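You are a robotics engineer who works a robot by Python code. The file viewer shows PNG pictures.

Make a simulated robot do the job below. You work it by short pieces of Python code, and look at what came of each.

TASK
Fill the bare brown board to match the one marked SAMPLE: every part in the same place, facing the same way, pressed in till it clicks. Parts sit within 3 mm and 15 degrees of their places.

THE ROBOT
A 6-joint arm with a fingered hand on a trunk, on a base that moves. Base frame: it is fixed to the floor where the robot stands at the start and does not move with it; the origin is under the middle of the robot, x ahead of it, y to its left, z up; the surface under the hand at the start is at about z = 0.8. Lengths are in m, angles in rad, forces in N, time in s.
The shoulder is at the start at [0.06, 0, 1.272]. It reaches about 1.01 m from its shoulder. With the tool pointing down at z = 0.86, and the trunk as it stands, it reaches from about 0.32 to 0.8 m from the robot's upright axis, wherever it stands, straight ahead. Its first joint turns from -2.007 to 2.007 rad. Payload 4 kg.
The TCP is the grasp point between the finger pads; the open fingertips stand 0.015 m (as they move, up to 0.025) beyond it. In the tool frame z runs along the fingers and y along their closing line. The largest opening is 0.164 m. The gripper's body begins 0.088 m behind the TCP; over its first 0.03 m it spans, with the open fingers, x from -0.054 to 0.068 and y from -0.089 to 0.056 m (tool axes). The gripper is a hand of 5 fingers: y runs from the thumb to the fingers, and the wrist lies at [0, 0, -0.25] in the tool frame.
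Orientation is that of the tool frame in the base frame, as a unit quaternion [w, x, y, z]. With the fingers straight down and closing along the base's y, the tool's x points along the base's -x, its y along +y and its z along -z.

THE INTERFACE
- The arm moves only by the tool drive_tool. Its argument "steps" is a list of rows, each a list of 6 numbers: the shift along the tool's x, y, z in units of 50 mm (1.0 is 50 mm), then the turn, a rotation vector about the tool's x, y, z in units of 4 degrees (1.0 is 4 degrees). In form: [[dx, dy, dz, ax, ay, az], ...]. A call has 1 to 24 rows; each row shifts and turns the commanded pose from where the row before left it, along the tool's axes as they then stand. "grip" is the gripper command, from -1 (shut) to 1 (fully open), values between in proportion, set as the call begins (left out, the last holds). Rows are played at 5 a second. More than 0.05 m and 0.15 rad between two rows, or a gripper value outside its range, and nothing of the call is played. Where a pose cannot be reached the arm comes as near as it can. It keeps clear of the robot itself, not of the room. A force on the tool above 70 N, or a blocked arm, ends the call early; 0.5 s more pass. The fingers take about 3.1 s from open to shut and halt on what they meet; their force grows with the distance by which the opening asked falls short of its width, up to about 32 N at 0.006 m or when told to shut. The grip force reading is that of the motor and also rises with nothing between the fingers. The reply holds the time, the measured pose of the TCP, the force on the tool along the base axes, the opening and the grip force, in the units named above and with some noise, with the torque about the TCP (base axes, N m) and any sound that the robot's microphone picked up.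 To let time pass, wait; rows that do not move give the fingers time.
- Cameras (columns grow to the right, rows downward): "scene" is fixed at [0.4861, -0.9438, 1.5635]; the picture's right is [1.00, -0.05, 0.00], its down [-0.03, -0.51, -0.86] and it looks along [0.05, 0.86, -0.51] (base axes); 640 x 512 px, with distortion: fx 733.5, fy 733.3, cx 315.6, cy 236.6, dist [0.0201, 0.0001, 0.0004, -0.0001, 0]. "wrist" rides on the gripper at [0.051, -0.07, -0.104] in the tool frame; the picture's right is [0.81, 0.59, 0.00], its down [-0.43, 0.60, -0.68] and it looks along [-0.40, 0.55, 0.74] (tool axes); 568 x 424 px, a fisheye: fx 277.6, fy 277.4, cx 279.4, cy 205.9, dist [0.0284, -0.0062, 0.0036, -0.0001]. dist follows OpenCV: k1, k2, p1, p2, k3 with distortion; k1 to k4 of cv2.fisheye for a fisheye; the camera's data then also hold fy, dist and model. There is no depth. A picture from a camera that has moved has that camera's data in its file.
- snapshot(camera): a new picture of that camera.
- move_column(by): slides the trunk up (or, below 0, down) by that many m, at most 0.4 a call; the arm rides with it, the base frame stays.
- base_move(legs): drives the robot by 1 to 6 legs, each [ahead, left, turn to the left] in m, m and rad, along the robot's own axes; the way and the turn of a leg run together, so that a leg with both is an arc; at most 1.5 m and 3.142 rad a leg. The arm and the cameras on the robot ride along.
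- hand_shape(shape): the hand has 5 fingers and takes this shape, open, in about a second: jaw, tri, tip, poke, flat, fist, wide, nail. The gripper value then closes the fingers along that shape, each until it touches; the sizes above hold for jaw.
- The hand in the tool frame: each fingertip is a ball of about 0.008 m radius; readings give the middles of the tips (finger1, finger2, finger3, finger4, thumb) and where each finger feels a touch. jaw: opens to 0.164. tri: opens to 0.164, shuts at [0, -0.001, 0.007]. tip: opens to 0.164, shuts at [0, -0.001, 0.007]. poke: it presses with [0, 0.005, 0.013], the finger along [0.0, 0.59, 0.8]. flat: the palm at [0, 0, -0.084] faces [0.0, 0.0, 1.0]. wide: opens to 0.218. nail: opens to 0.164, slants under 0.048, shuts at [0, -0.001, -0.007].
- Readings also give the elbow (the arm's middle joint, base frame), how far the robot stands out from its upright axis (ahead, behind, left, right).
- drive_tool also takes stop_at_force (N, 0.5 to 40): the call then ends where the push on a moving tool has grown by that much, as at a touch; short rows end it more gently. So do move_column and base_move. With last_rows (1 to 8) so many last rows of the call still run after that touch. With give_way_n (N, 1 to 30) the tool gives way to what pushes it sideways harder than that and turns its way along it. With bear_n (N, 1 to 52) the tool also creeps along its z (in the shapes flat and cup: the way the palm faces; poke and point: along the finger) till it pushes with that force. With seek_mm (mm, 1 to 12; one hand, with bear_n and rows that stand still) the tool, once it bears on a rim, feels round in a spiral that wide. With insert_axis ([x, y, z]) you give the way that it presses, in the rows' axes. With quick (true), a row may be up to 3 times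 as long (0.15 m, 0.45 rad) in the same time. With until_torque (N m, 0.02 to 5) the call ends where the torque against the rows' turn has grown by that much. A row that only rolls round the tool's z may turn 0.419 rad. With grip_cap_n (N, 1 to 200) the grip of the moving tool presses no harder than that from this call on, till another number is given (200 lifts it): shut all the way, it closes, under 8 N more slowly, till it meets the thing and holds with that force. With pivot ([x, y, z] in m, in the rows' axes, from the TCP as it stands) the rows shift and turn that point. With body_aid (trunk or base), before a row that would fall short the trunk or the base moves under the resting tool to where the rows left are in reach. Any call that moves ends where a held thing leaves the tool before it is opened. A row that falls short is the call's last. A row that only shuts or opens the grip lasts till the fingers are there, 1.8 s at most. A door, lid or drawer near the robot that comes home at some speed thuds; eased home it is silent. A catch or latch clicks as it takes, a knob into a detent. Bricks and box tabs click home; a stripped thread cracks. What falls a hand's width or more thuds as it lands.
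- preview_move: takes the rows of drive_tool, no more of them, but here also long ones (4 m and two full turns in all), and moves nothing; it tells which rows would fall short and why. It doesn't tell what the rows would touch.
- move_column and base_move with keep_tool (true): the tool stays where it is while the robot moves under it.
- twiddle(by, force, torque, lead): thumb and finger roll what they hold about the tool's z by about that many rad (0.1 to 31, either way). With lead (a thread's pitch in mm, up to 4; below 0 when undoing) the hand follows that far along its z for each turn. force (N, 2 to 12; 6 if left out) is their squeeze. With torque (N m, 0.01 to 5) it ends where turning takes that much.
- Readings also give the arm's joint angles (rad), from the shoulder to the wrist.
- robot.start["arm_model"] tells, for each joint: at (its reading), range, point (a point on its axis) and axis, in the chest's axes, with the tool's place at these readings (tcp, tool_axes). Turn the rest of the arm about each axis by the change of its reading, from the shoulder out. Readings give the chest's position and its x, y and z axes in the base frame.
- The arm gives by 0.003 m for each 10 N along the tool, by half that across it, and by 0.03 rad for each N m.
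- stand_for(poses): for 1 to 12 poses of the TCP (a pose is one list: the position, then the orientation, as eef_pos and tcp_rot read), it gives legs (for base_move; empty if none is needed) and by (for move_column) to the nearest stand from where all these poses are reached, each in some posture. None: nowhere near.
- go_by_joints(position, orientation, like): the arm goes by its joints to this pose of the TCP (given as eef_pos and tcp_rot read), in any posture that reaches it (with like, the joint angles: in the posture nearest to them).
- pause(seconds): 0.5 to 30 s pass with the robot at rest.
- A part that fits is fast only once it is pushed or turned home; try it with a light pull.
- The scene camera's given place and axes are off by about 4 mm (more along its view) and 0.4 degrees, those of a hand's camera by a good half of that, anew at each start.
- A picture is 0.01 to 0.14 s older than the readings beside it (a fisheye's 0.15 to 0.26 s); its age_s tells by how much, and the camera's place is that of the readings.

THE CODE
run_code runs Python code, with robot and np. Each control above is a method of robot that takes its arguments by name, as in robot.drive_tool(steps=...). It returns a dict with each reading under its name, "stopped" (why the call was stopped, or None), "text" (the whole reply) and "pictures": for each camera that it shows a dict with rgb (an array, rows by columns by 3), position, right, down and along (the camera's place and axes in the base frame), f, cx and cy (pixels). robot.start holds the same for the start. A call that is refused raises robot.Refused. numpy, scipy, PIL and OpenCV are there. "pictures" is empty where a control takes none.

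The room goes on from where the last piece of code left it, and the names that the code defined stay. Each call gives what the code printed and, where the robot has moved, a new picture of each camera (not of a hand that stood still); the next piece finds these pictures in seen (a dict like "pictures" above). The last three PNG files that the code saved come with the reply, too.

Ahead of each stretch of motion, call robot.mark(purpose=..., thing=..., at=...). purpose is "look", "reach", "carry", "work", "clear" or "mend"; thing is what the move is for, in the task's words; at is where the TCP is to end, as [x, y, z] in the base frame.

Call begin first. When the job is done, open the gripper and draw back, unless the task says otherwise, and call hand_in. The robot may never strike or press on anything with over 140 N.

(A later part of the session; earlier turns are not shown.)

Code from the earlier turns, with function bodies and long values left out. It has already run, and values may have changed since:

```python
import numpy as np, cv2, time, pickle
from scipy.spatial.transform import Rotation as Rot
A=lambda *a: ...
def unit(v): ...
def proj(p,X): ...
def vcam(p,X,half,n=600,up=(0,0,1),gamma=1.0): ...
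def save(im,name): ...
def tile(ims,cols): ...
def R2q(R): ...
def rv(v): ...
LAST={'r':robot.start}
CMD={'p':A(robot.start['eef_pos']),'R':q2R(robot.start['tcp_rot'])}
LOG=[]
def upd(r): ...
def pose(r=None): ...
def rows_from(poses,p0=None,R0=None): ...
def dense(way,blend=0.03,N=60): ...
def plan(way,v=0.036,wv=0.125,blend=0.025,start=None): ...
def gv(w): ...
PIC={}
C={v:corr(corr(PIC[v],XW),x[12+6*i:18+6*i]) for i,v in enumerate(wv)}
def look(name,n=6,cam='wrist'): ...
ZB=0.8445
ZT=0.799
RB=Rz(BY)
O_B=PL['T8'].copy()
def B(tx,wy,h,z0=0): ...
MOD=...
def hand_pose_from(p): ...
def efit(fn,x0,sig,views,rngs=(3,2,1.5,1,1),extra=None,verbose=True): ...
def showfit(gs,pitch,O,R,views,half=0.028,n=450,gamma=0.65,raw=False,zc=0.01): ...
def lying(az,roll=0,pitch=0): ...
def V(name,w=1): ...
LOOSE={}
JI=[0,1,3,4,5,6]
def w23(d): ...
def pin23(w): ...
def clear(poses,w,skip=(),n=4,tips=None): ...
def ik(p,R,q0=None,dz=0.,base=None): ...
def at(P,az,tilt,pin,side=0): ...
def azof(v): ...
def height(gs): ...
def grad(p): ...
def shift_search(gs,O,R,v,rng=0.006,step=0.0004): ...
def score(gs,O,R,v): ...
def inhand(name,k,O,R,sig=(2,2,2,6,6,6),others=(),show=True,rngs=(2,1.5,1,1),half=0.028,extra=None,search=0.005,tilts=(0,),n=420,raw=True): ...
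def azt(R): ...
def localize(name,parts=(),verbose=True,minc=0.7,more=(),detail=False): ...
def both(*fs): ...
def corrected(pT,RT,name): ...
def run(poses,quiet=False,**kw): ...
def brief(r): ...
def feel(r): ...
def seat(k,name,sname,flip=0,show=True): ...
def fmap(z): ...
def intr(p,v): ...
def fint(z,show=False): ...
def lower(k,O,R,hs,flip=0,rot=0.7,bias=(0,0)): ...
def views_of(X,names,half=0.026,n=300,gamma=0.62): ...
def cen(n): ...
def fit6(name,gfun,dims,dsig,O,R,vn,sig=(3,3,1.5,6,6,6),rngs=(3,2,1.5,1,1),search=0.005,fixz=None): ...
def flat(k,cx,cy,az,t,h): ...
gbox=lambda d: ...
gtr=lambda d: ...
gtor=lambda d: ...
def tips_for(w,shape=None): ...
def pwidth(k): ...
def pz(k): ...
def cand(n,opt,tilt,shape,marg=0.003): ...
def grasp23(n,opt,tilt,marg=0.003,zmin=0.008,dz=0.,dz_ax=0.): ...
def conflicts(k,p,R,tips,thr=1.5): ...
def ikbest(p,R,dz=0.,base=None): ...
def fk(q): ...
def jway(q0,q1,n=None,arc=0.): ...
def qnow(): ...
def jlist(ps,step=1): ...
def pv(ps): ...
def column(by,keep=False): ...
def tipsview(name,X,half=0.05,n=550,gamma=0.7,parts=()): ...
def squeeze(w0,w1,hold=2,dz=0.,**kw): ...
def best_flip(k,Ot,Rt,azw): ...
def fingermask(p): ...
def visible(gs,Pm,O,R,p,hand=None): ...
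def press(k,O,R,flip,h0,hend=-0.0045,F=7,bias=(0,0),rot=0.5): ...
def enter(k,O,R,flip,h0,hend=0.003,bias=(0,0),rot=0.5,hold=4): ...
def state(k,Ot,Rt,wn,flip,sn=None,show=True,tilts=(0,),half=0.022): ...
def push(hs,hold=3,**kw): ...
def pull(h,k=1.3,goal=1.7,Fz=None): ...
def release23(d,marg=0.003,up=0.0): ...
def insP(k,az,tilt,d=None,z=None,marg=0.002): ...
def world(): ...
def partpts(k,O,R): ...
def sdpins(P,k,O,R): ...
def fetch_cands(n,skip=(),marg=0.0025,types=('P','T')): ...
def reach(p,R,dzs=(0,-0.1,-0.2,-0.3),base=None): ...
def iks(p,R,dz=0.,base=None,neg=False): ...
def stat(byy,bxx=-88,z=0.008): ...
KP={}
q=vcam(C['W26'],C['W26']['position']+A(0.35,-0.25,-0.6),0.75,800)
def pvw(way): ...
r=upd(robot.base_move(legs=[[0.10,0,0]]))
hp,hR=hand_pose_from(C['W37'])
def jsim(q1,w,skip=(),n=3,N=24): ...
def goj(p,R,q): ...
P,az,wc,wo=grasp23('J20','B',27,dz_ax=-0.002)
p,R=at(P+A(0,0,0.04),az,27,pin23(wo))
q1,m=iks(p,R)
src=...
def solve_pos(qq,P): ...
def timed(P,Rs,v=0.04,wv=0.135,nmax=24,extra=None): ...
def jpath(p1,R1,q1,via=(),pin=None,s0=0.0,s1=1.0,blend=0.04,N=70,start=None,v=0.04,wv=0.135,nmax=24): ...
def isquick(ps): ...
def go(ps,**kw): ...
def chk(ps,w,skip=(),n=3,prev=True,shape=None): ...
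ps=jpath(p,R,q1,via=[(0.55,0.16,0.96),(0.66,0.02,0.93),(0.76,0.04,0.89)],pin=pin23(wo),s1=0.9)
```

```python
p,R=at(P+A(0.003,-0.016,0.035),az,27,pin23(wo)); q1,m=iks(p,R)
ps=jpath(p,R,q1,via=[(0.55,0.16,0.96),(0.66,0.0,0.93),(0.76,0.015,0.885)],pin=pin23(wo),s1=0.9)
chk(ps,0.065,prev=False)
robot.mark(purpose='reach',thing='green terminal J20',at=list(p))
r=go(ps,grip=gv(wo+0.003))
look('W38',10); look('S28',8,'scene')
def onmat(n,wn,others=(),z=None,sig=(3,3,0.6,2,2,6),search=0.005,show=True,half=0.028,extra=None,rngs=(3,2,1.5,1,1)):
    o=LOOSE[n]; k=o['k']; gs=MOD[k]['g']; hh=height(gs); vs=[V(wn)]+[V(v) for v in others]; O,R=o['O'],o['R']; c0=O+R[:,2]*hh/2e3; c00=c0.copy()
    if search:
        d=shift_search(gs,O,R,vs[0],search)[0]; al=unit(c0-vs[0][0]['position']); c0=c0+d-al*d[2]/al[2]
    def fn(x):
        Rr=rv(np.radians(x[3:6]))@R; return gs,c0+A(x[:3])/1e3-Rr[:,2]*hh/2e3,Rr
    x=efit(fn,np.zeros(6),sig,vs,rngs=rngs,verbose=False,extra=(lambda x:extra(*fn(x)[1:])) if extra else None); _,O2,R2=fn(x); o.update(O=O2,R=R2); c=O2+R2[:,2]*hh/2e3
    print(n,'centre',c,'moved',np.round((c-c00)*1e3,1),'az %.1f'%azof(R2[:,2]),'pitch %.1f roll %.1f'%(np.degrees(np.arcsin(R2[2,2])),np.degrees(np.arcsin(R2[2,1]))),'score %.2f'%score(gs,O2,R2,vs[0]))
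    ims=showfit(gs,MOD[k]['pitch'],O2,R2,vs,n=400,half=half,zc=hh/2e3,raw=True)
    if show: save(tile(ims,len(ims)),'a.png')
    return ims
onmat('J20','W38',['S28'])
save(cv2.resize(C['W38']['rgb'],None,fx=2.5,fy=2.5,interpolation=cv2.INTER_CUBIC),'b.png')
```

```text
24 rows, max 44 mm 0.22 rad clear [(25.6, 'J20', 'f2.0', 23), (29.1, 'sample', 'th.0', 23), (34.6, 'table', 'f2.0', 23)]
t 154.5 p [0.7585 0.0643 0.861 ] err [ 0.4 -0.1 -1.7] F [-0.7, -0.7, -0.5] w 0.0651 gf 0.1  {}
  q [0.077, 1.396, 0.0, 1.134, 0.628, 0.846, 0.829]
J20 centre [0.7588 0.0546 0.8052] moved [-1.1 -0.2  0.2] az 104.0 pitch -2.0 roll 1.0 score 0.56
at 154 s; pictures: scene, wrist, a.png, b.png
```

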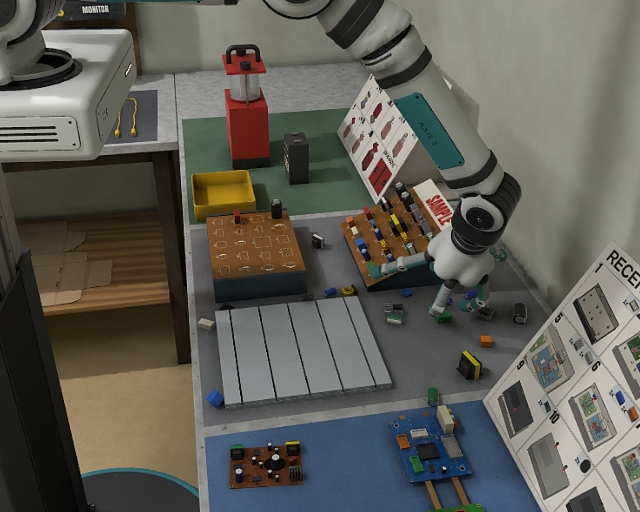

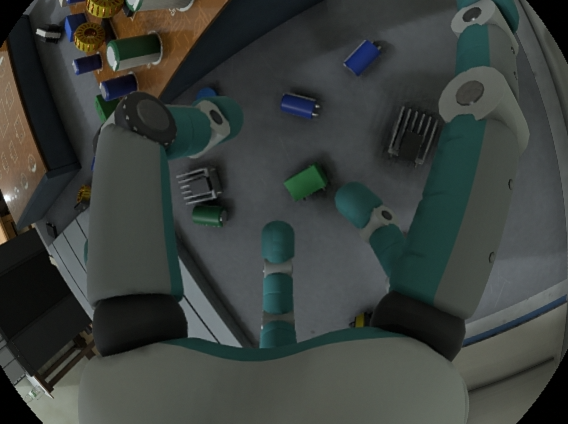

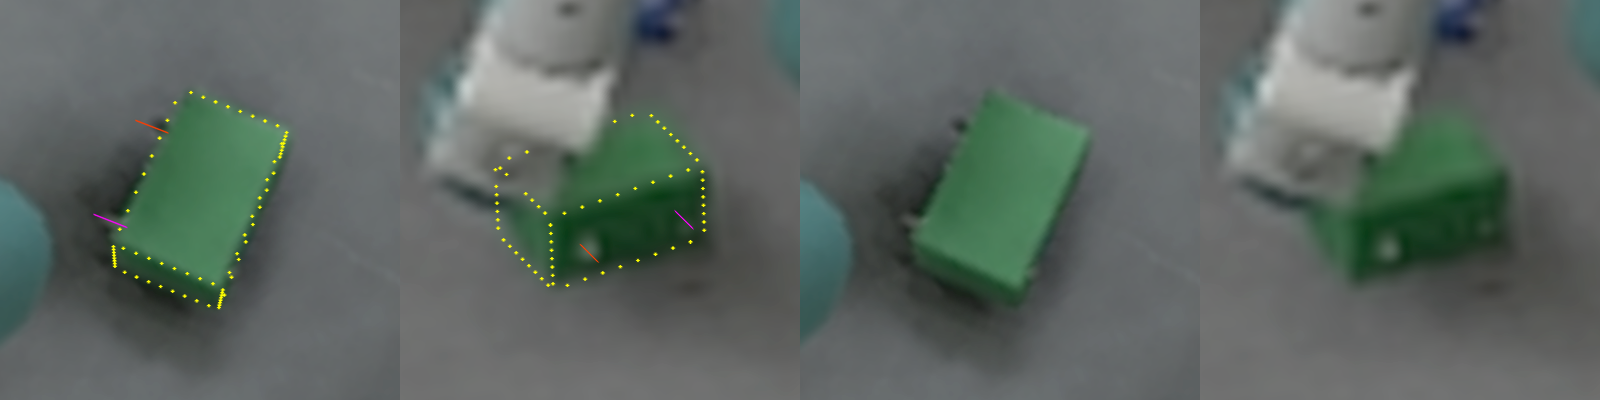

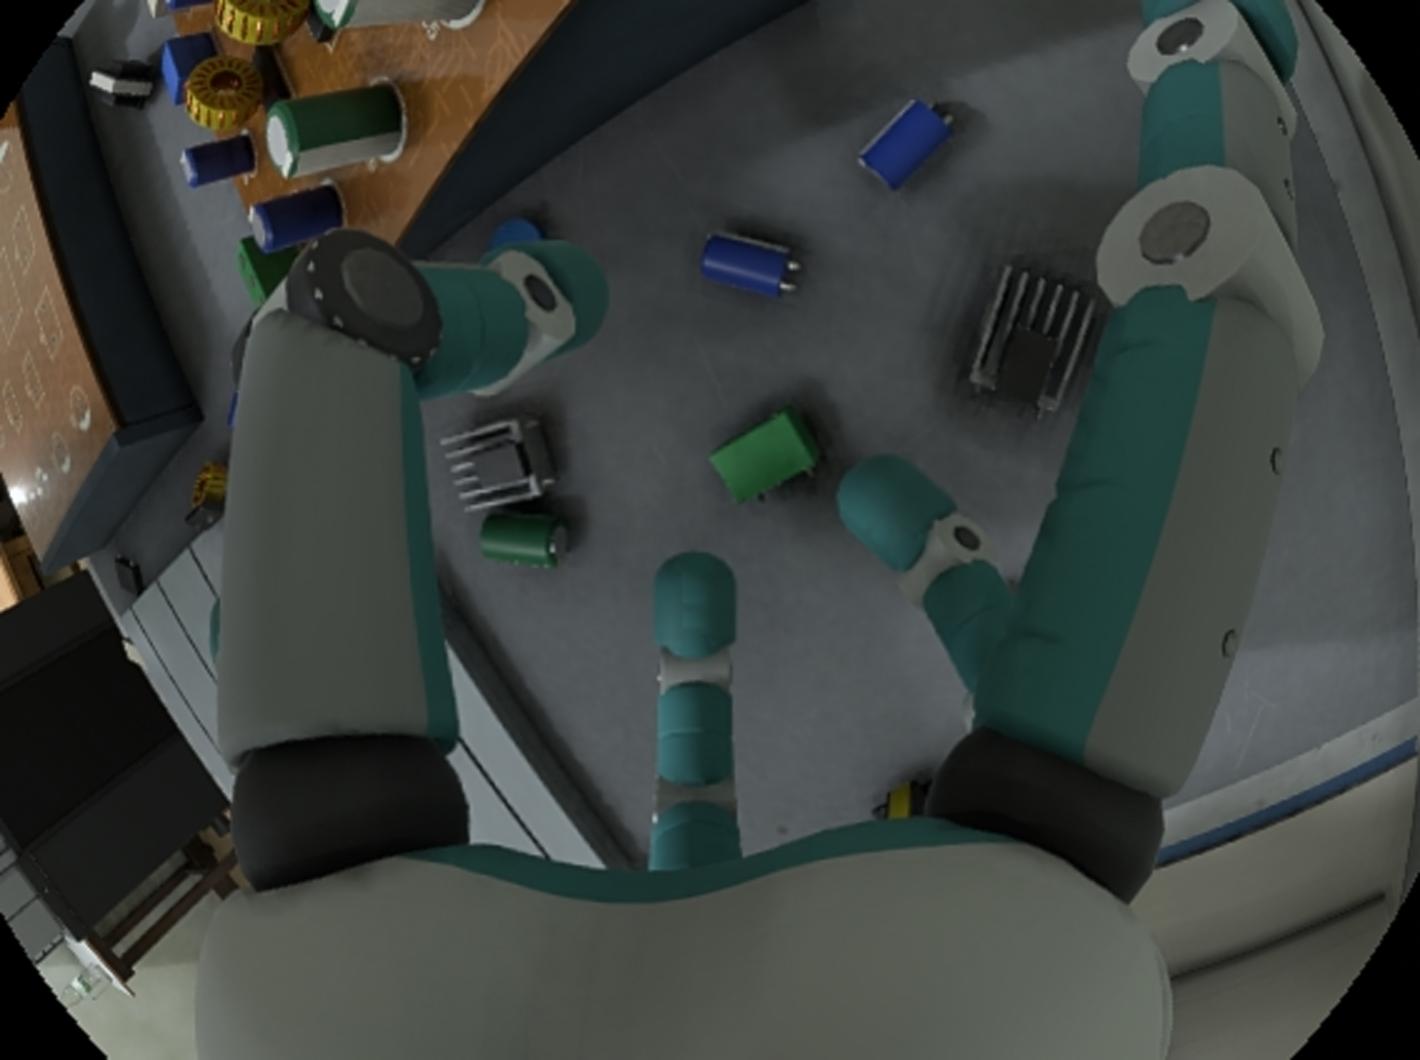

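```python
ims=fit6('J20',gbox,[12.3,24.3,14.8],[0.4,0.5,1],LOOSE['J20']['O']+LOOSE['J20']['R'][:,2]*0.001,LOOSE['J20']['R'],['W38'],sig=(2,2,0.3,1,1,4),search=0,rngs=(1.5,1,1))
for n in ('blu1','blu2','hs2','hs1','grn1'): ims+=onmat(n,'W38',show=False,half=0.026)[:1]
ims+=[vcam(C['W38'],LOOSE[n]['O']+LOOSE[n]['R'][:,2]*0.01,0.024,400,gamma=0.55)['rgb'] for n in ('blu1','hs2')]
save(tile(ims,4),'a.png')
```

```text
J20 fit [ 0.09 -0.93  0.01 -0.45 -0.11 -0.71 12.3  24.27 15.55] sd [0.17 0.21 0.3  0.82 0.87 0.74 0.39 0.26 0.25] n [70]
   O [0.7605 0.0469 0.8055] axis [-0.2293  0.9724 -0.0432] az 103.3 low 798.5
blu1 centre [0.7719 0.1041 0.8049] moved [-2.   0.1 -0.1] az 144.3 pitch -0.4 roll -0.7 score 0.54
blu2 centre [0.8219 0.1184 0.805 ] moved [-0.6  0.6 -0.1] az -158.7 pitch -3.1 roll 0.0 score 0.61
hs2 centre [0.8357 0.0628 0.8057] moved [1.2 0.5 0.2] az 52.5 pitch 1.1 roll -2.1 score 0.60
hs1 centre [0.6761 0.0792 0.806 ] moved [-1.4  0.5 -0.1] az 173.7 pitch -0.7 roll -1.8 score 0.58
grn1 centre [0.6754 0.0533 0.8065] moved [-0.9 -0.9 -0.1] az -21.5 pitch -0.5 roll -0.8 score 0.46
at 154 s; pictures: a.png
```

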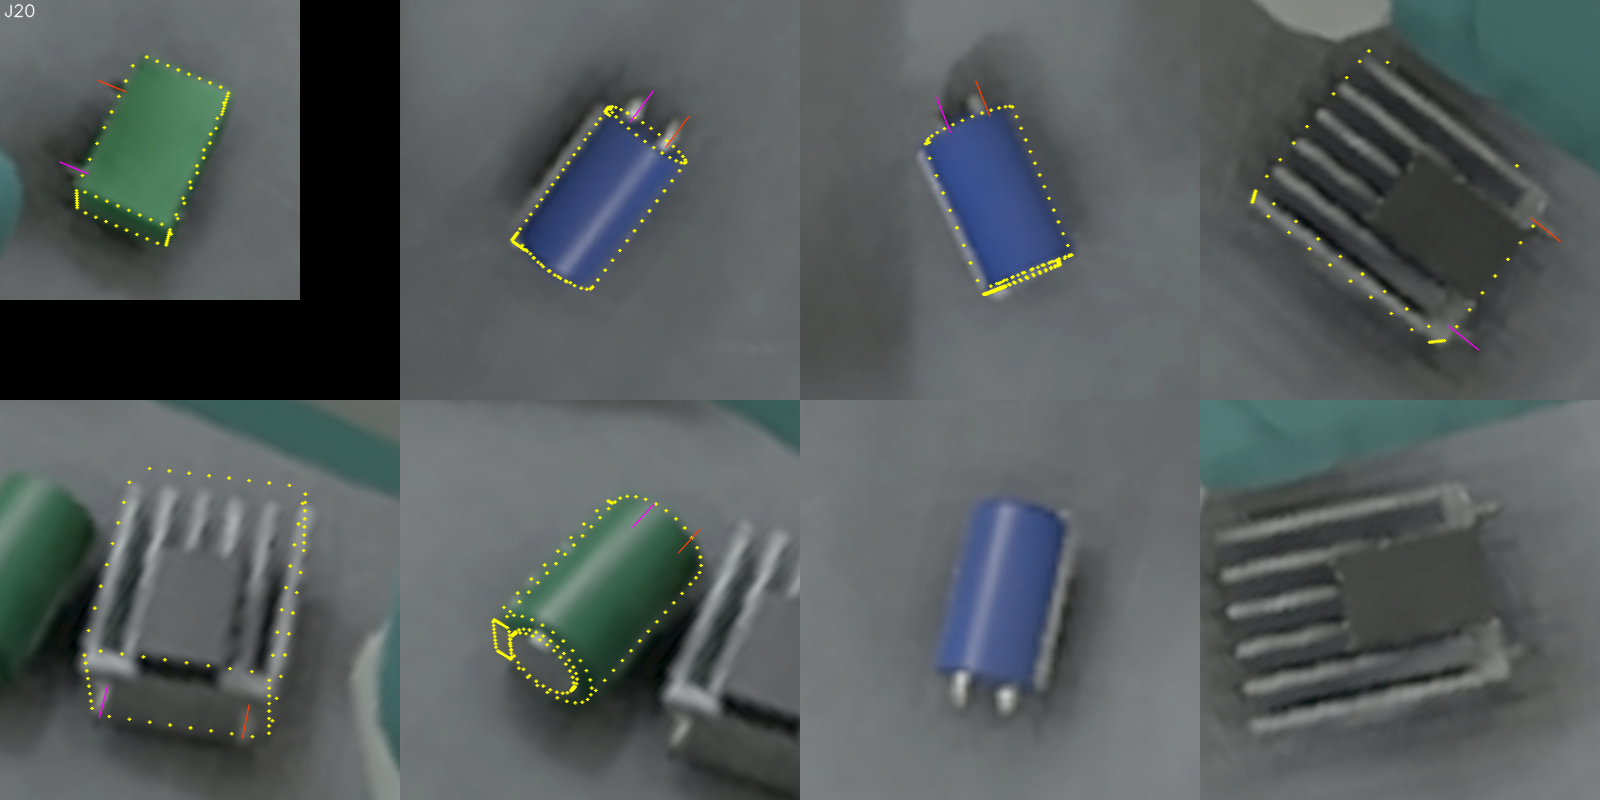

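```python
def chroma(name,lum=0.35,gain=260):
    p=dict(C[name]); fingermask(C[name]); p['FM']=C[name]['FM']; p.pop('G',None)
    L=np.log(C[name]['rgb'].astype(np.float32)+12); m=L.mean(2,keepdims=True)
    p['rgb']=np.clip(128+gain*0.5*(L-m)+lum*90*(m-4.3),0,255).astype(np.uint8); C[name+'c']=p; PIC[name+'c']=PIC[name]; return name+'c'
chroma('W38'); chroma('S28')
ims=fit6('J20',gbox,[12.3,24.3,14.8],[0.4,0.5,1],LOOSE['J20']['O']+LOOSE['J20']['R'][:,2]*0.001,lying(103),['W38c'],sig=(2,2,0.3,1,1,4),search=0,rngs=(2,1.5,1,1))
o=LOOSE['J20']; ims+=showfit(o['g'],MOD['J20']['pitch'],o['O'],o['R'],[V('W38'),V('S28')],n=300,half=0.024,zc=0.007)
save(cv2.resize(tile(ims,3),None,fx=1.6,fy=1.6),'a.png')
```

```text
J20 fit [ 0.07 -0.2   0.02 -0.29 -0.39 -0.81 12.35 24.47 15.43] sd [0.17 0.23 0.3  0.81 0.82 0.65 0.38 0.26 0.24] n [72]
   O [0.7602 0.0477 0.8056] axis [-0.2112  0.9774 -0.0064] az 102.2 low 799.2
at 154 s; pictures: a.png
```

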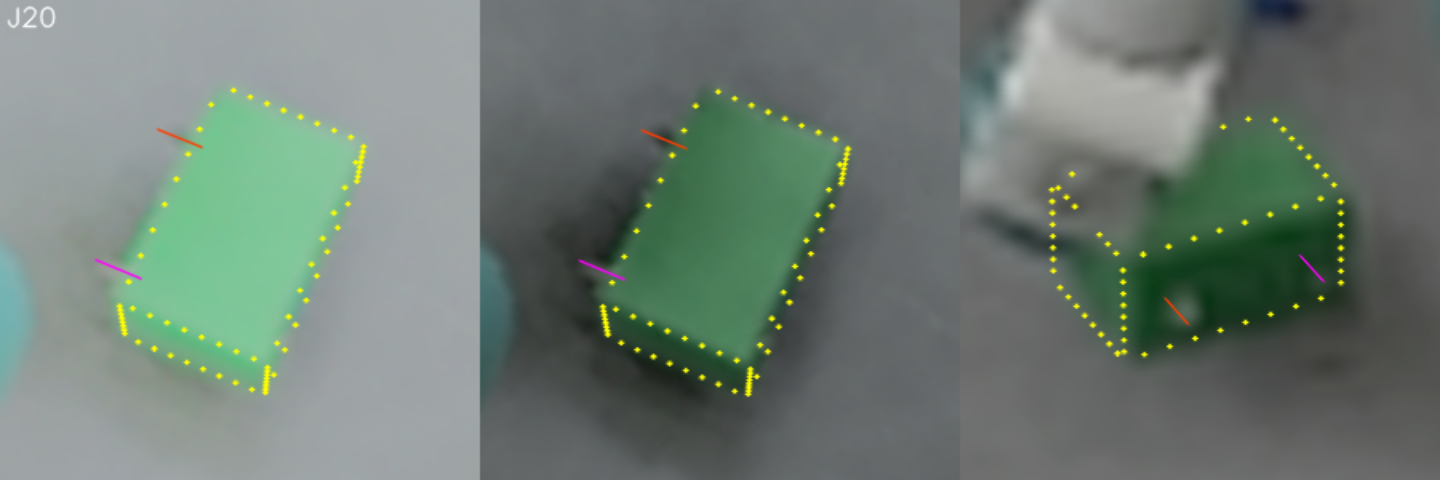

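```python
for r in LOG:
    if r['t']>108: print(r['t'],r['eef_pos'],r['width'],r['grasp_force'],np.round(A(r['fingertips'])[[1,2,4]]*1e3,1).tolist(),r.get('mean force',r['wrist_force']),r.get('heard',''),r['stopped'] or '')
```

```text
117.9 [0.4114, 0.3464, 0.8764] 0.0522 3.4 [[19.1, 24.4, 4.8], [-18.5, 24.7, 5.7], [0.3, -30.9, 4.8]] [0.3, 0.0, 1.0]  
136.0 [0.4112, 0.3456, 0.8801] 0.0522 2.7 [[19.1, 24.4, 4.8], [-18.5, 24.7, 5.7], [0.3, -30.9, 4.8]] [-0.1, 0.5, 0.9]  
138.4 [0.417, 0.3456, 0.874] 0.0449 7.4 [[18.4, 19.8, 6.1], [-19.1, 21.5, 4.9], [0.4, -23.3, 4.2]] [-0.4, -0.3, 0.0]  
140.3 [0.4151, 0.3446, 0.8698] 0.0449 7.1 [[18.4, 19.8, 6.1], [-19.1, 21.5, 4.9], [0.4, -23.3, 4.2]] [-0.02, 0.11, -0.06]  
142.0 [0.415, 0.3458, 0.8652] 0.0449 7.0 [[18.2, 18.9, 3.7], [-17.6, 20.0, 4.0], [0.4, -23.3, 4.2]] [-1.47, -0.09, 3.75] snap 
143.3 [0.4145, 0.3461, 0.8676] 0.0441 6.9 [[17.9, 20.2, 5.1], [-18.6, 20.5, 4.9], [0.4, -23.3, 4.2]] [-0.77, 0.31, -0.36]  
144.2 [0.4155, 0.3459, 0.868] 0.0441 6.8 [[17.0, 20.9, 5.8], [-18.6, 20.5, 4.9], [0.4, -23.3, 4.2]] [0.04, 0.52, -2.61]  
145.1 [0.4218, 0.3464, 0.8716] 0.0543 0.2 [[20.3, 26.4, 6.3], [-19.5, 28.2, 5.4], [0.1, -35.3, 5.6]] [-0.7, 0.0, 3.7]  
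146.0 [0.4258, 0.3463, 0.8745] 0.0689 0.0 [[25.1, 34.8, 6.1], [-25.3, 36.2, 6.0], [-0.6, -40.6, 6.2]] [-0.2, -0.1, 3.0]  
147.5 [0.4256, 0.3469, 0.9392] 0.0646 0.0 [[25.1, 33.1, 7.1], [-24.7, 32.4, 6.8], [-0.6, -40.6, 6.2]] [0.3, -0.6, -0.7]  
149.2 [0.5268, 0.347, 0.9386] 0.0646 0.2 [[25.1, 33.1, 7.1], [-24.7, 32.4, 6.8], [-0.6, -40.6, 6.2]] [0.3, 0.1, 0.3]  
154.5 [0.7585, 0.0643, 0.861] 0.0651 0.1 [[25.1, 33.1, 7.1], [-24.7, 32.4, 6.8], [0.1, -41.4, 5.4]] [-0.7, -0.7, -0.5]
at 154 s; pictures: none, as the robot has not moved
```

```python
MOD['J20']['g']=[B(12.3,24.4,15.5)]; MOD['J16']['g']=[B(12.3,16.9,15.5)]
def tipmid(r=None): return A((r or LAST['r'])['fingertips'])[[1,2]].mean(0)
def close23(wc,cap,shift,hold=3,up=0.0):
    """shut the pinch; the hand makes up for the tips' way toward the thumb"""
    y0=tipmid()[1]; d=CMD['R'][:,1]*(y0-(pin23(wc)[1]-shift))+A(0,0,up); p0=CMD['p'].copy(); n=max(2,int(round(np.linalg.norm(d)/0.002)))
    r=run([(p0+d*(i+1)/n,CMD['R']) for i in range(n)]+[(p0+d,CMD['R'])]*hold,grip=-1,grip_cap_n=cap); print('  tips',np.round(A(r['fingertips'])[[1,2,4]]*1e3,1).tolist(),'touch',r.get('touch')); return r
o=LOOSE['J20']; az=azof(o['R'][:,2])+180; wc=w23(0.0244)
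P=o['O']+o['R'][:,2]*0.008; P[2]=ZT+0.0092
pT,RT=corrected(*at(P,az,27,tipmid()),'W38')
ps=plan([(pT+A(0,0,0.012),RT),(pT,RT)],v=0.018,blend=0.008); chk(ps,0.065,skip=['table'],prev=False)
robot.mark(purpose='reach',thing='green terminal J20',at=list(pT))
r=run(ps+[ps[-1]])
if not r['stopped'] and r['wrist_force'][2]<2.5:
    r=close23(wc,4,0.0045)
look('W39',8)
save(tipsview('W39',P,half=0.04,n=700,parts=[('J20',o['O'],o['R'])]),'a.png')
```

```text
4 rows, max 13 mm 0.01 rad clear [(2.6, 'J20', 'f2.0', 3), (11.9, 'sample', 'th.1', 3), (21.8, 'hs2', 'f2.1', 3)]
t 155.6 p [0.7524 0.0809 0.8301] err [ 0.1  2.1 -1.7] F [0.6, 0.2, 0.3] w 0.0653 gf 0.0  {}
t 157.6 p [0.7536 0.071  0.8264] err [-0.5  0.4 -1.1] F [0.2, -0.5, 0.2] w 0.0366 gf 0.0  {'mean force': [-0.03, 0.08, 0.85], 'touch': {2: [14.5, 27.8, 9.8], 3: [-13.4, 27.2, 10.9]}}
  tips [[20.4, 27.5, 6.4], [-20.1, 25.9, 7.2], [0.1, -17.7, 6.4]] touch [None, [0.0145, 0.0278, 0.0098], [-0.0134, 0.0272, 0.0109], None, None]
at 160 s; pictures: scene, wrist, a.png
```

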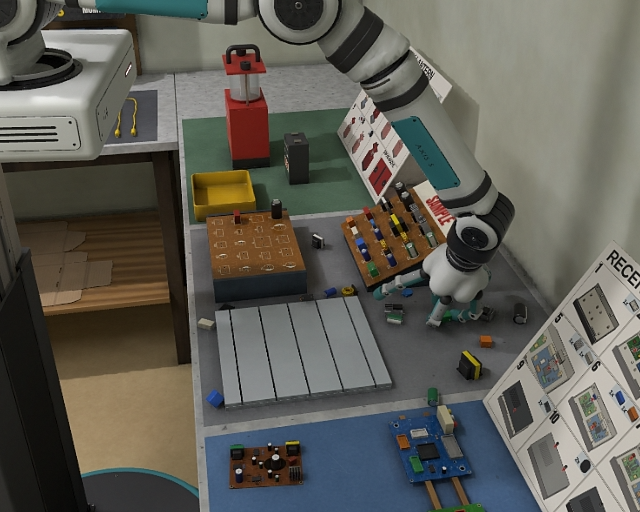

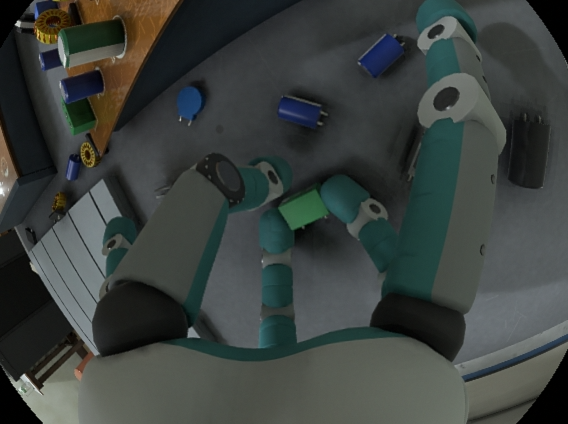

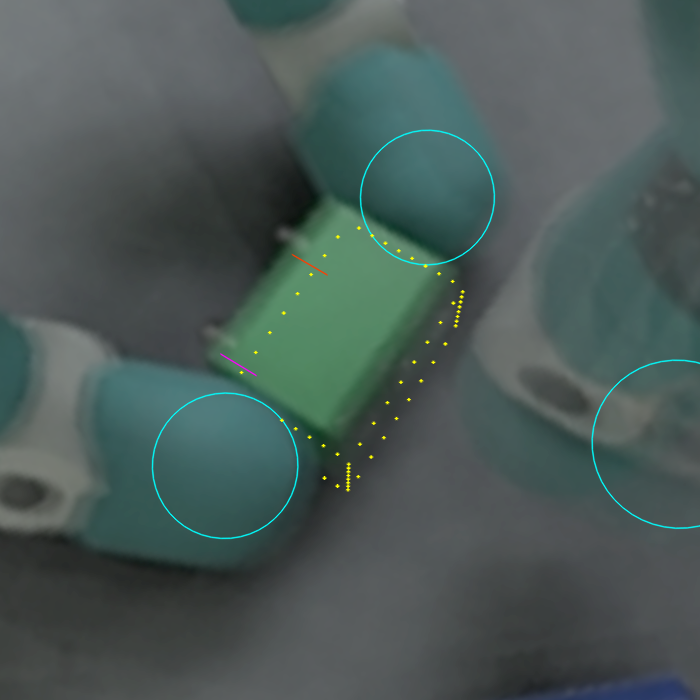

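```python
r=upd(robot.pause(seconds=0.5)); brief(r); print(np.round(A(r['fingertips'])*1e3,1).tolist())
look('W39',8); look('S29',6,'scene')
o=LOOSE['J20']; chroma('W39'); chroma('S29')
O,R,Ot,Rt=inhand('W39c','J20',o['O']+A(0,-0.002,0),o['R'],sig=(2,2,1,4,4,4),search=0.005,show=False)
save(tipsview('W39',P,half=0.04,n=700,parts=[('J20',O,R)]),'a.png')
```

```text
t 162.5 p [0.7536 0.0711 0.8261] err [-0.5  0.5 -1.4] F [0.5, 0.8, -0.2] w 0.0228 gf 3.6  {'mean force': [-0.19, 0.41, -0.21], 'touch': {2: [13.1, 23.0, 6.3], 3: [-12.2, 22.7, 6.1]}}
[[97.5, -31.0, 0.6], [20.2, 23.5, 5.4], [-18.6, 23.1, 6.8], [-98.2, -31.4, -0.3], [-0.4, -3.8, 3.6]]
fit [ 0.29  0.26  0.5  -1.38  3.1   0.66] sd [0.32 0.26 0.81 0.63 1.12 1.44] n [61]
 score 0.58 base [0.7589 0.0461 0.806 ] axis [-0.1873  0.9812  0.0476] yaz 10.8 | tool: base [-0.3 32.9  6.1] axis [ 0.0298 -0.9112  0.411 ]
at 167 s; pictures: scene, wrist, a.png
```

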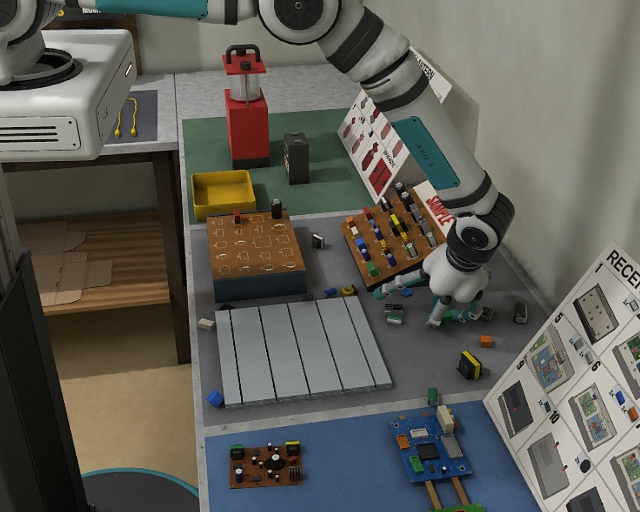

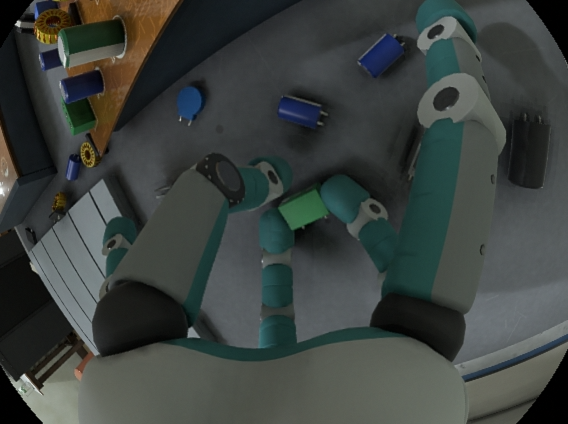

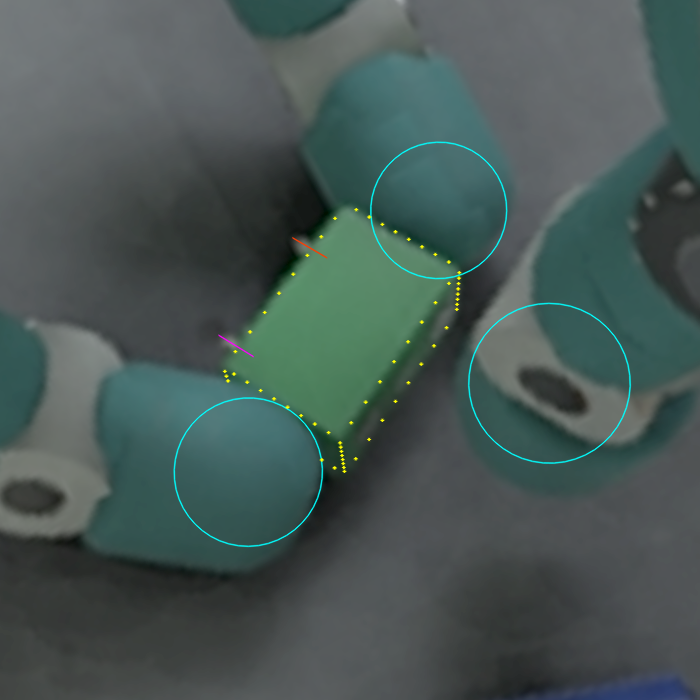

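```python
def sidelean(R): return float(np.degrees(np.arcsin(R[2,0])))
pin=pin23(0.063)
for byy in (-84,-40,5):
    Pp=stat(byy,-80,0.0087)
    pa,Ra=at(Pp,7,25,pin); qa,ma=iks(pa,Ra); pb,Rb=at(Pp,7,-39,pin); qb,mb=iks(pb,Rb,neg=True); pc,Rc=at(Pp+A(0,0,0.012),7,50,pin); qc,mc=iks(pc,Rc)
    print(byy,np.round(qa[JI],2),round(ma,2),np.round(qb[JI],2),round(mb,2),np.round(qc[JI],2),round(mc,2))
    ps=jpath(pb,Rb,qb,via=[Pp+A(0,0,0.006)],pin=pin,start=(pa,Ra,qa),blend=0.003)
    print('   ',[(round(azt(R)[0]),round(azt(R)[1]),round(sidelean(R),1)) for p,R in ps])
    # where is the wrist straight?
    best=min(((abs(iks(*at(Pp,7,t,pin,s))[0][5]),t,s) for t in range(-12,13,2) for s in range(-6,7,2))); print('    straight at tilt,side',best)
    print('    clear',clear([(pb,Rb)],0.063,n=4))
```

```text
-84 [-0.53  1.07  2.12  0.46  0.39 -0.05] 0.45 [-1.33  1.43  2.34  0.75 -1.05  0.68] 0.22 [-0.45  1.23  1.77  0.29  1.    0.05] 0.41
    [(6, 23, -1.1), (5, 17, -3.3), (3, 10, -5.3), (2, 3, -6.6), (1, -4, -7.2), (0, -11, -7.0), (1, -19, -6.1), (2, -26, -4.7), (4, -32, -2.7), (6, -37, -0.8), (7, -39, 0.0)]
    straight at tilt,side (np.float64(0.010336446644138226), 8, -6)
    clear [(0.7, 'board', 'f2.0', 0), (1.2, 'table', 'th.0', 0), (13.0, 'F17', 'f4.0', 0), (33.3, 'plate', 'f4.0', 0)]
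-40 [-0.64  1.08  2.06  0.52  0.44  0.  ] 0.5 [-1.41  1.36  2.28  0.85 -0.94  0.62] 0.28 [-0.54  1.25  1.72  0.37  1.03  0.08] 0.38
    [(6, 23, -0.9), (5, 17, -2.7), (3, 10, -4.3), (2, 3, -5.3), (1, -4, -5.7), (1, -11, -5.5), (1, -18, -4.8), (2, -25, -3.6), (4, -32, -2.0), (6, -37, -0.6), (7, -39, 0.0)]
    straight at tilt,side (np.float64(0.015609299920602476), 6, -4)
    clear [(0.7, 'board', 'f2.0', 0), (1.2, 'table', 'th.0', 0), (21.9, 'F17', 'f4.0', 0), (35.0, 'plate', 'f4.0', 0)]
5 [-0.74  1.09  2.    0.56  0.48  0.07] 0.57 [-1.46  1.32  2.21  0.96 -0.84  0.51] 0.35 [-0.62  1.26  1.66  0.43  1.07  0.12] 0.34
    [(6, 23, -0.6), (4, 17, -1.8), (3, 10, -2.8), (1, 3, -3.4), (1, -4, -3.6), (1, -11, -3.4), (1, -18, -2.9), (3, -25, -2.2), (5, -32, -1.2), (6, -37, -0.4), (7, -39, 0.0)]
    straight at tilt,side (np.float64(0.022878072327664305), 2, -4)
    clear [(0.7, 'board', 'f2.0', 0), (1.2, 'table', 'th.0', 0), (49.3, 'bC11', 'f2.1', 0), (53.9, 'bin', 'f1.0', 0)]
at 167 s; pictures: none, as the robot has not moved
```

```python
def liepose(k,Ot,Rt,byy,bxx,h,azp=186.9,s=None,halfT=None):
    """hand pose that lays the held part flat on the board, its top toward the robot; (bxx,byy) is the part's pinch height point"""
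    cands=[lying(azp,roll) for roll in (0,180)]; Rp=min(cands,key=lambda Rp:(Rp@Rt.T)[2,2]); g=MOD[k]['g'][0]
    if g[0]=='c':
        Rp=min([lying(azp,roll) for roll in np.arange(0,360,1.)],key=lambda Rp:(Rp@Rt.T)[2,2])
    t=halfT or (g[1] if g[0]=='c' else g[2])/1e3; O=stat(byy,bxx,t+h)-Rp[:,2]*(s or pz(k)); R=Rp@Rt.T
    return O-R@Ot,R,O,Rp
LOOSE_J20=LOOSE.pop('J20')
p,R,Os,Rs=liepose('J20',Ot,Rt,-60,-82,0.008); q1,m=iks(p,R); print(azt(R),sidelean(R),q1,m)
pin=tipmid(); P0=CMD['p']+CMD['R']@pin; P1=p+R@pin
ps=jpath(p,R,q1,via=[P0+A(0,-0.008,0.06),(0.6,0.06,0.915),P1+A(0.01,-0.02,0.05)],pin=pin,s0=0.08,s1=0.9,blend=0.03)
chk(ps,0.045)
robot.mark(purpose='carry',thing='green terminal J20',at=list(p))
r=go(ps)
look('W40',10); look('S30',6,'scene'); hp,hR=hand_pose_from(C['W40']); localize('W40',[('J20',hp+hR@Ot,hR@Rt)]); hp,hR=hand_pose_from(C['W40']); print('hand-cmd',np.round((hp-CMD['p'])*1e3,1))
chroma('W40'); chroma('S30')
O,R,Ot,Rt=inhand('W40c','J20',hp+hR@Ot,hR@Rt,sig=(1,1,1,3,3,3),others=['S30c'],search=0.002)
```

```text
(8.606771590821412, 24.25385363180784) 0.5147812447341148 [-0.5907  1.0574  0.      2.0913  0.4682  0.4159 -0.0302] 0.47437432660389023
17 rows, max 38 mm 0.13 rad clear [(7.6, 'table', 'f3.0', 0), (8.5, 'board', 'f3.0', 16), (20.0, 'sample', 'f1.0', 3)]
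  preview: every row is in reach
t 173.2 p [0.3594 0.1895 0.8746] err [-2.3 -0.3 -3.1] F [0.0, 0.0, -0.1] w 0.0227 gf 3.8  {'touch': {2: [12.9, 23.5, 5.7], 3: [-11.4, 23.9, 6.2]}}
  q [-0.588, 1.061, 0.0, 2.096, 0.49, 0.405, -0.059]
localize n 12 ['C10', 'C2', 'D7', 'J16', 'K18', 'L14', 'L6', 'L9'] shift mm [ 0.61 -0.19  1.13] rot mrad [ 1.3 -2.3 -1.1] px med 0.07 max 0.25
hand-cmd [-0.6  1.2 -2.6]
fit [-0.46  0.43  0.88 -0.81  0.87 -1.31] sd [0.15 0.19 0.42 0.63 1.05 1.3 ] n [58, 46]
 score 0.66 base [0.388  0.1958 0.8568] axis [-0.9941 -0.1079  0.0141] yaz 96.2 | tool: base [ 0.4 32.4  5.6] axis [ 0.0437 -0.9169  0.3968]
at 179 s; pictures: scene, wrist, a.png
```

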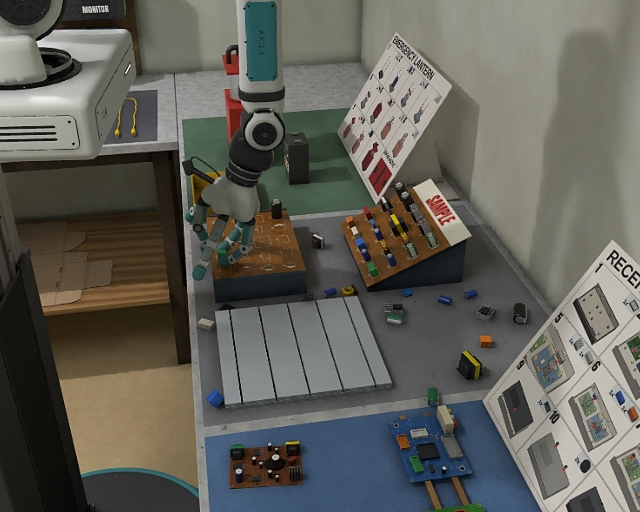

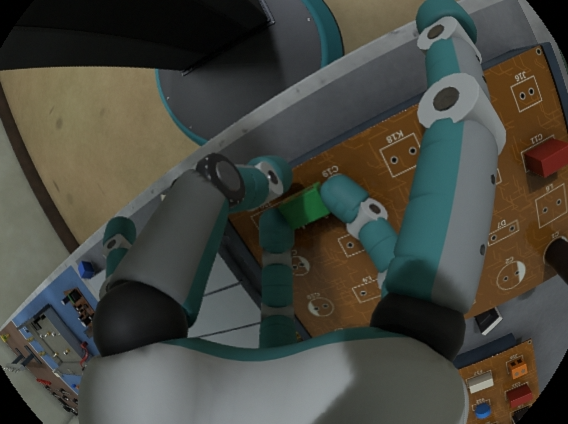

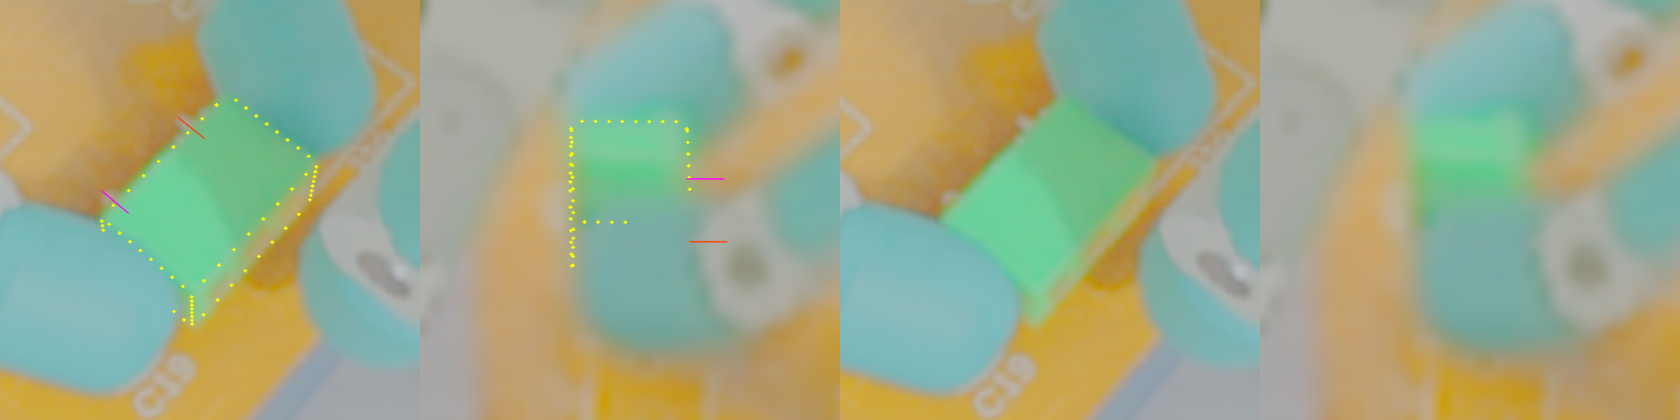

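```python
def sync(name):
    hp,hR=hand_pose_from(C[name]); CMD['p']=hp.copy(); PIC[name]['cmd']=(hp.copy(),CMD['R'].copy())
sync('W40')
def setdown(gap,wc,wo,lift=0.0):
    p0=CMD['p'].copy(); Rc=CMD['R']; n=max(2,int(gap/0.004)+1)
    ps=[(p0-A(0,0,(gap-0.0003)*s),Rc) for s in np.sin(np.arange(1,n+1)/n*np.pi/2)]
    r=run(ps+[ps[-1]]*2,grip=gv(wc-0.009)); print('  tips',np.round(A(r['fingertips'])[[1,2,4]]*1e3,1).tolist())
    p0=CMD['p'].copy(); d=-Rc[:,1]*(pin23(wo)[1]-tipmid()[1])+A(0,0,lift)
    r=run([(p0+d*s,Rc) for s in (0.45,0.85,1,1)],grip=gv(wo)); print('  tips',np.round(A(r['fingertips'])[[1,2,4]]*1e3,1).tolist()); return r
wc=w23(0.0244); wo=w23(0.0244+0.006)
robot.mark(purpose='carry',thing='green terminal J20',at=list(CMD['p']-A(0,0,0.006)))
r=setdown(0.0061,wc,wo,0.001)
def lie_measure(k,O,R,wn,sn=None,ch=True,search=0.004,halfT=None,sig=(2,2,0.2,0.5,0.5,5),half=0.028):
    look(wn,10); localize(wn,[(k,O,R)]); hp,hR=hand_pose_from(C[wn]); print('hand-cmd',np.round((hp-CMD['p'])*1e3,1)); sync(wn)
    if sn: look(sn,6,'scene')
    g=MOD[k]['g'][0]; t=halfT or (g[1] if g[0]=='c' else g[2])/1e3; O=A(O[0],O[1],ZB+t)
    LOOSE['st']=dict(k=k,O=O,R=R); f=chroma if ch else (lambda n:n)
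    onmat('st',f(wn),[f(sn)] if sn else [],sig=sig,search=search,half=half); o=LOOSE.pop('st'); print('  in board frame',np.round(RB.T@(o['O']-O_B)*1e3,1),'tips',np.round(RB.T@(hp+hR@tipmid()-O_B)*1e3,1)); return o['O'],o['R']
Os,Rs=lie_measure('J20',O,lying(186.5,0 if Rs[2,0]>0 else 180),'W41','S31')
```

```text
t 180.3 p [0.3609 0.1905 0.8692] err [-0.2 -0.5 -0.1] F [-0.5, 1.1, 1.3] w 0.0429 gf 0.0  {'mean force': [-0.07, 0.34, 1.04], 'touch': {2: [12.9, 25.5, 10.2], 3: [-13.6, 24.5, 6.9]}}
  tips [[18.2, 23.6, 7.2], [-18.8, 24.1, 6.7], [0.5, -29.6, 6.8]]
t 181.6 p [0.3535 0.1895 0.8743] err [-0.3 -0.4  0.7] F [0.0, 0.3, 0.6] w 0.0642 gf 0.1  {'touch': {3: [-20.4, 35.3, 16.6]}}
  tips [[23.0, 31.7, 7.8], [-23.0, 34.1, 6.8], [0.3, -39.8, 6.7]]
localize n 13 ['C10', 'C15', 'C2', 'D7', 'J16', 'K18', 'L14', 'L6', 'L9', 'm'] shift mm [-0.69 -0.04  0.24] rot mrad [ 1.8  0.2 -2.3] px med 0.09 max 0.58
hand-cmd [0.3 0.8 0.3]
st centre [0.3829 0.195  0.8508] moved [2.7 0.1 0.1] az -174.8 pitch -0.0 roll 0.0 score 0.74
  in board frame [-69.6 -58.3   6.3] tips [-79.5 -57.7   9.3]
at 182 s; pictures: scene, wrist, a.png
```

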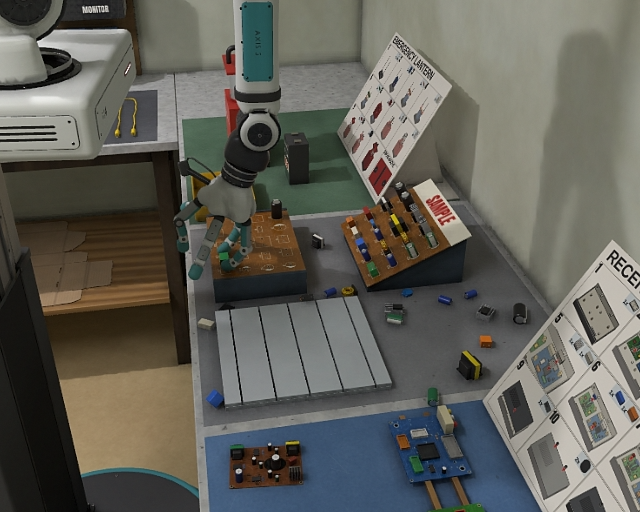

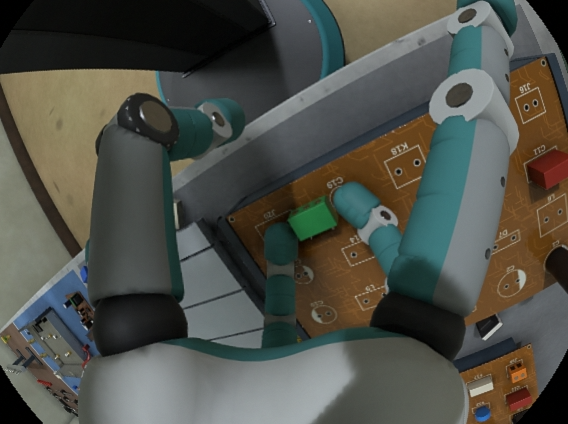

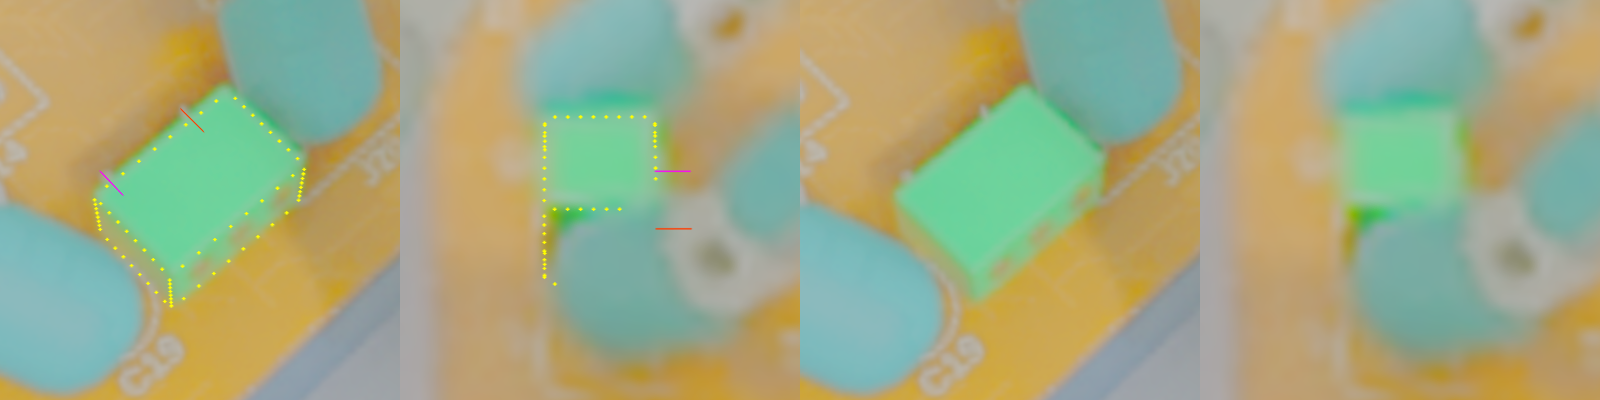

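```python
def qs_along(ps,q0=None,sub=8):
    q=qnow() if q0 is None else q0; out=[q]; last=(CMD['p'],CMD['R'])
    for p,R in ps: q=ik(p,R,q)[0]; out.append(q)
    return np.array(out)
def crossfrac(ps,qa,qb):
    """where in its row the wrist goes through straight"""
    q5=[qa[5]]
    for p,R in ps:
        q=iks(p,R)[0]; q5.append(q[5])
    q5=A(q5); i=int(q5.argmin()); 
    j=i+1 if (i+1<len(q5) and (i==0 or q5[i+1]<q5[i-1])) else i-1
    return min(i,j),q5[min(i,j)]/(q5[i]+q5[j]),q5[i]+q5[j]
def crosspath(p1,R1,q1,via,pin,blend=0.003,s0=0.,s1=1.,v=0.04):
    best=None
    for wv in (0.135,0.128,0.121,0.114,0.107):
        ps=jpath(p1,R1,q1,via=via,pin=pin,blend=blend,wv=wv,s0=s0,s1=s1,v=v); i,f,st=crossfrac(ps,qnow(),q1); sc=min(abs(f-0.25),abs(f-0.75))+(0.135-wv)*2
        if best is None or sc<best[0]: best=(sc,ps,i,f,st)
    print('  crossing in row',best[2],'at %.2f'%best[3],'step %.2f'%best[4]); return best[1]
wo=0.056; pin=pin23(wo); azs=azof(Rs[:,2])+180
Pp=Os+Rs[:,2]*0.011; Pp[2]=ZB+0.009
pb,Rb=at(Pp,azs,-41,pin); qb,mb=iks(pb,Rb,neg=True); print(qb,mb)
ps=crosspath(pb,Rb,qb,[Pp+A(0,0,0.009)],pin)
LOOSE['st']=dict(k='J20',O=Os,R=Rs); chk(ps,wo,n=4); LOOSE.pop('st')
print([(round(azt(R)[0]),round(azt(R)[1]),round(sidelean(R),1)) for p,R in ps])
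```

```text
[-1.4042  1.3944  0.      2.2927  0.8705 -0.9787  0.6515] 0.2729261242380727
  crossing in row 3 at 0.86 step 0.14
12 rows, max 5 mm 0.12 rad clear [(0.8, 'st', 'f2.0', 7), (1.0, 'board', 'f2.0', 11), (3.8, 'table', 'th.0', 11), (14.2, 'F17', 'f4.0', 11)]
  preview: would fall short: row 8, 9, 10, 11 (row 8: the arm would meet the robot's body; short by 0.005 m and 0.122 rad; another posture of the arm reaches the last pose; with body_aid the robot looks for a place from which the rows are in reach)
[(8, 22, -0.4), (6, 17, -2.3), (4, 11, -4.2), (2, 5, -5.6), (0, -2, -6.3), (-1, -9, -6.4), (-1, -15, -6.0), (0, -22, -5.1), (1, -28, -3.8), (3, -35, -2.2), (4, -39, -0.7), (5, -41, 0.0)]
at 182 s; pictures: scene, wrist
```

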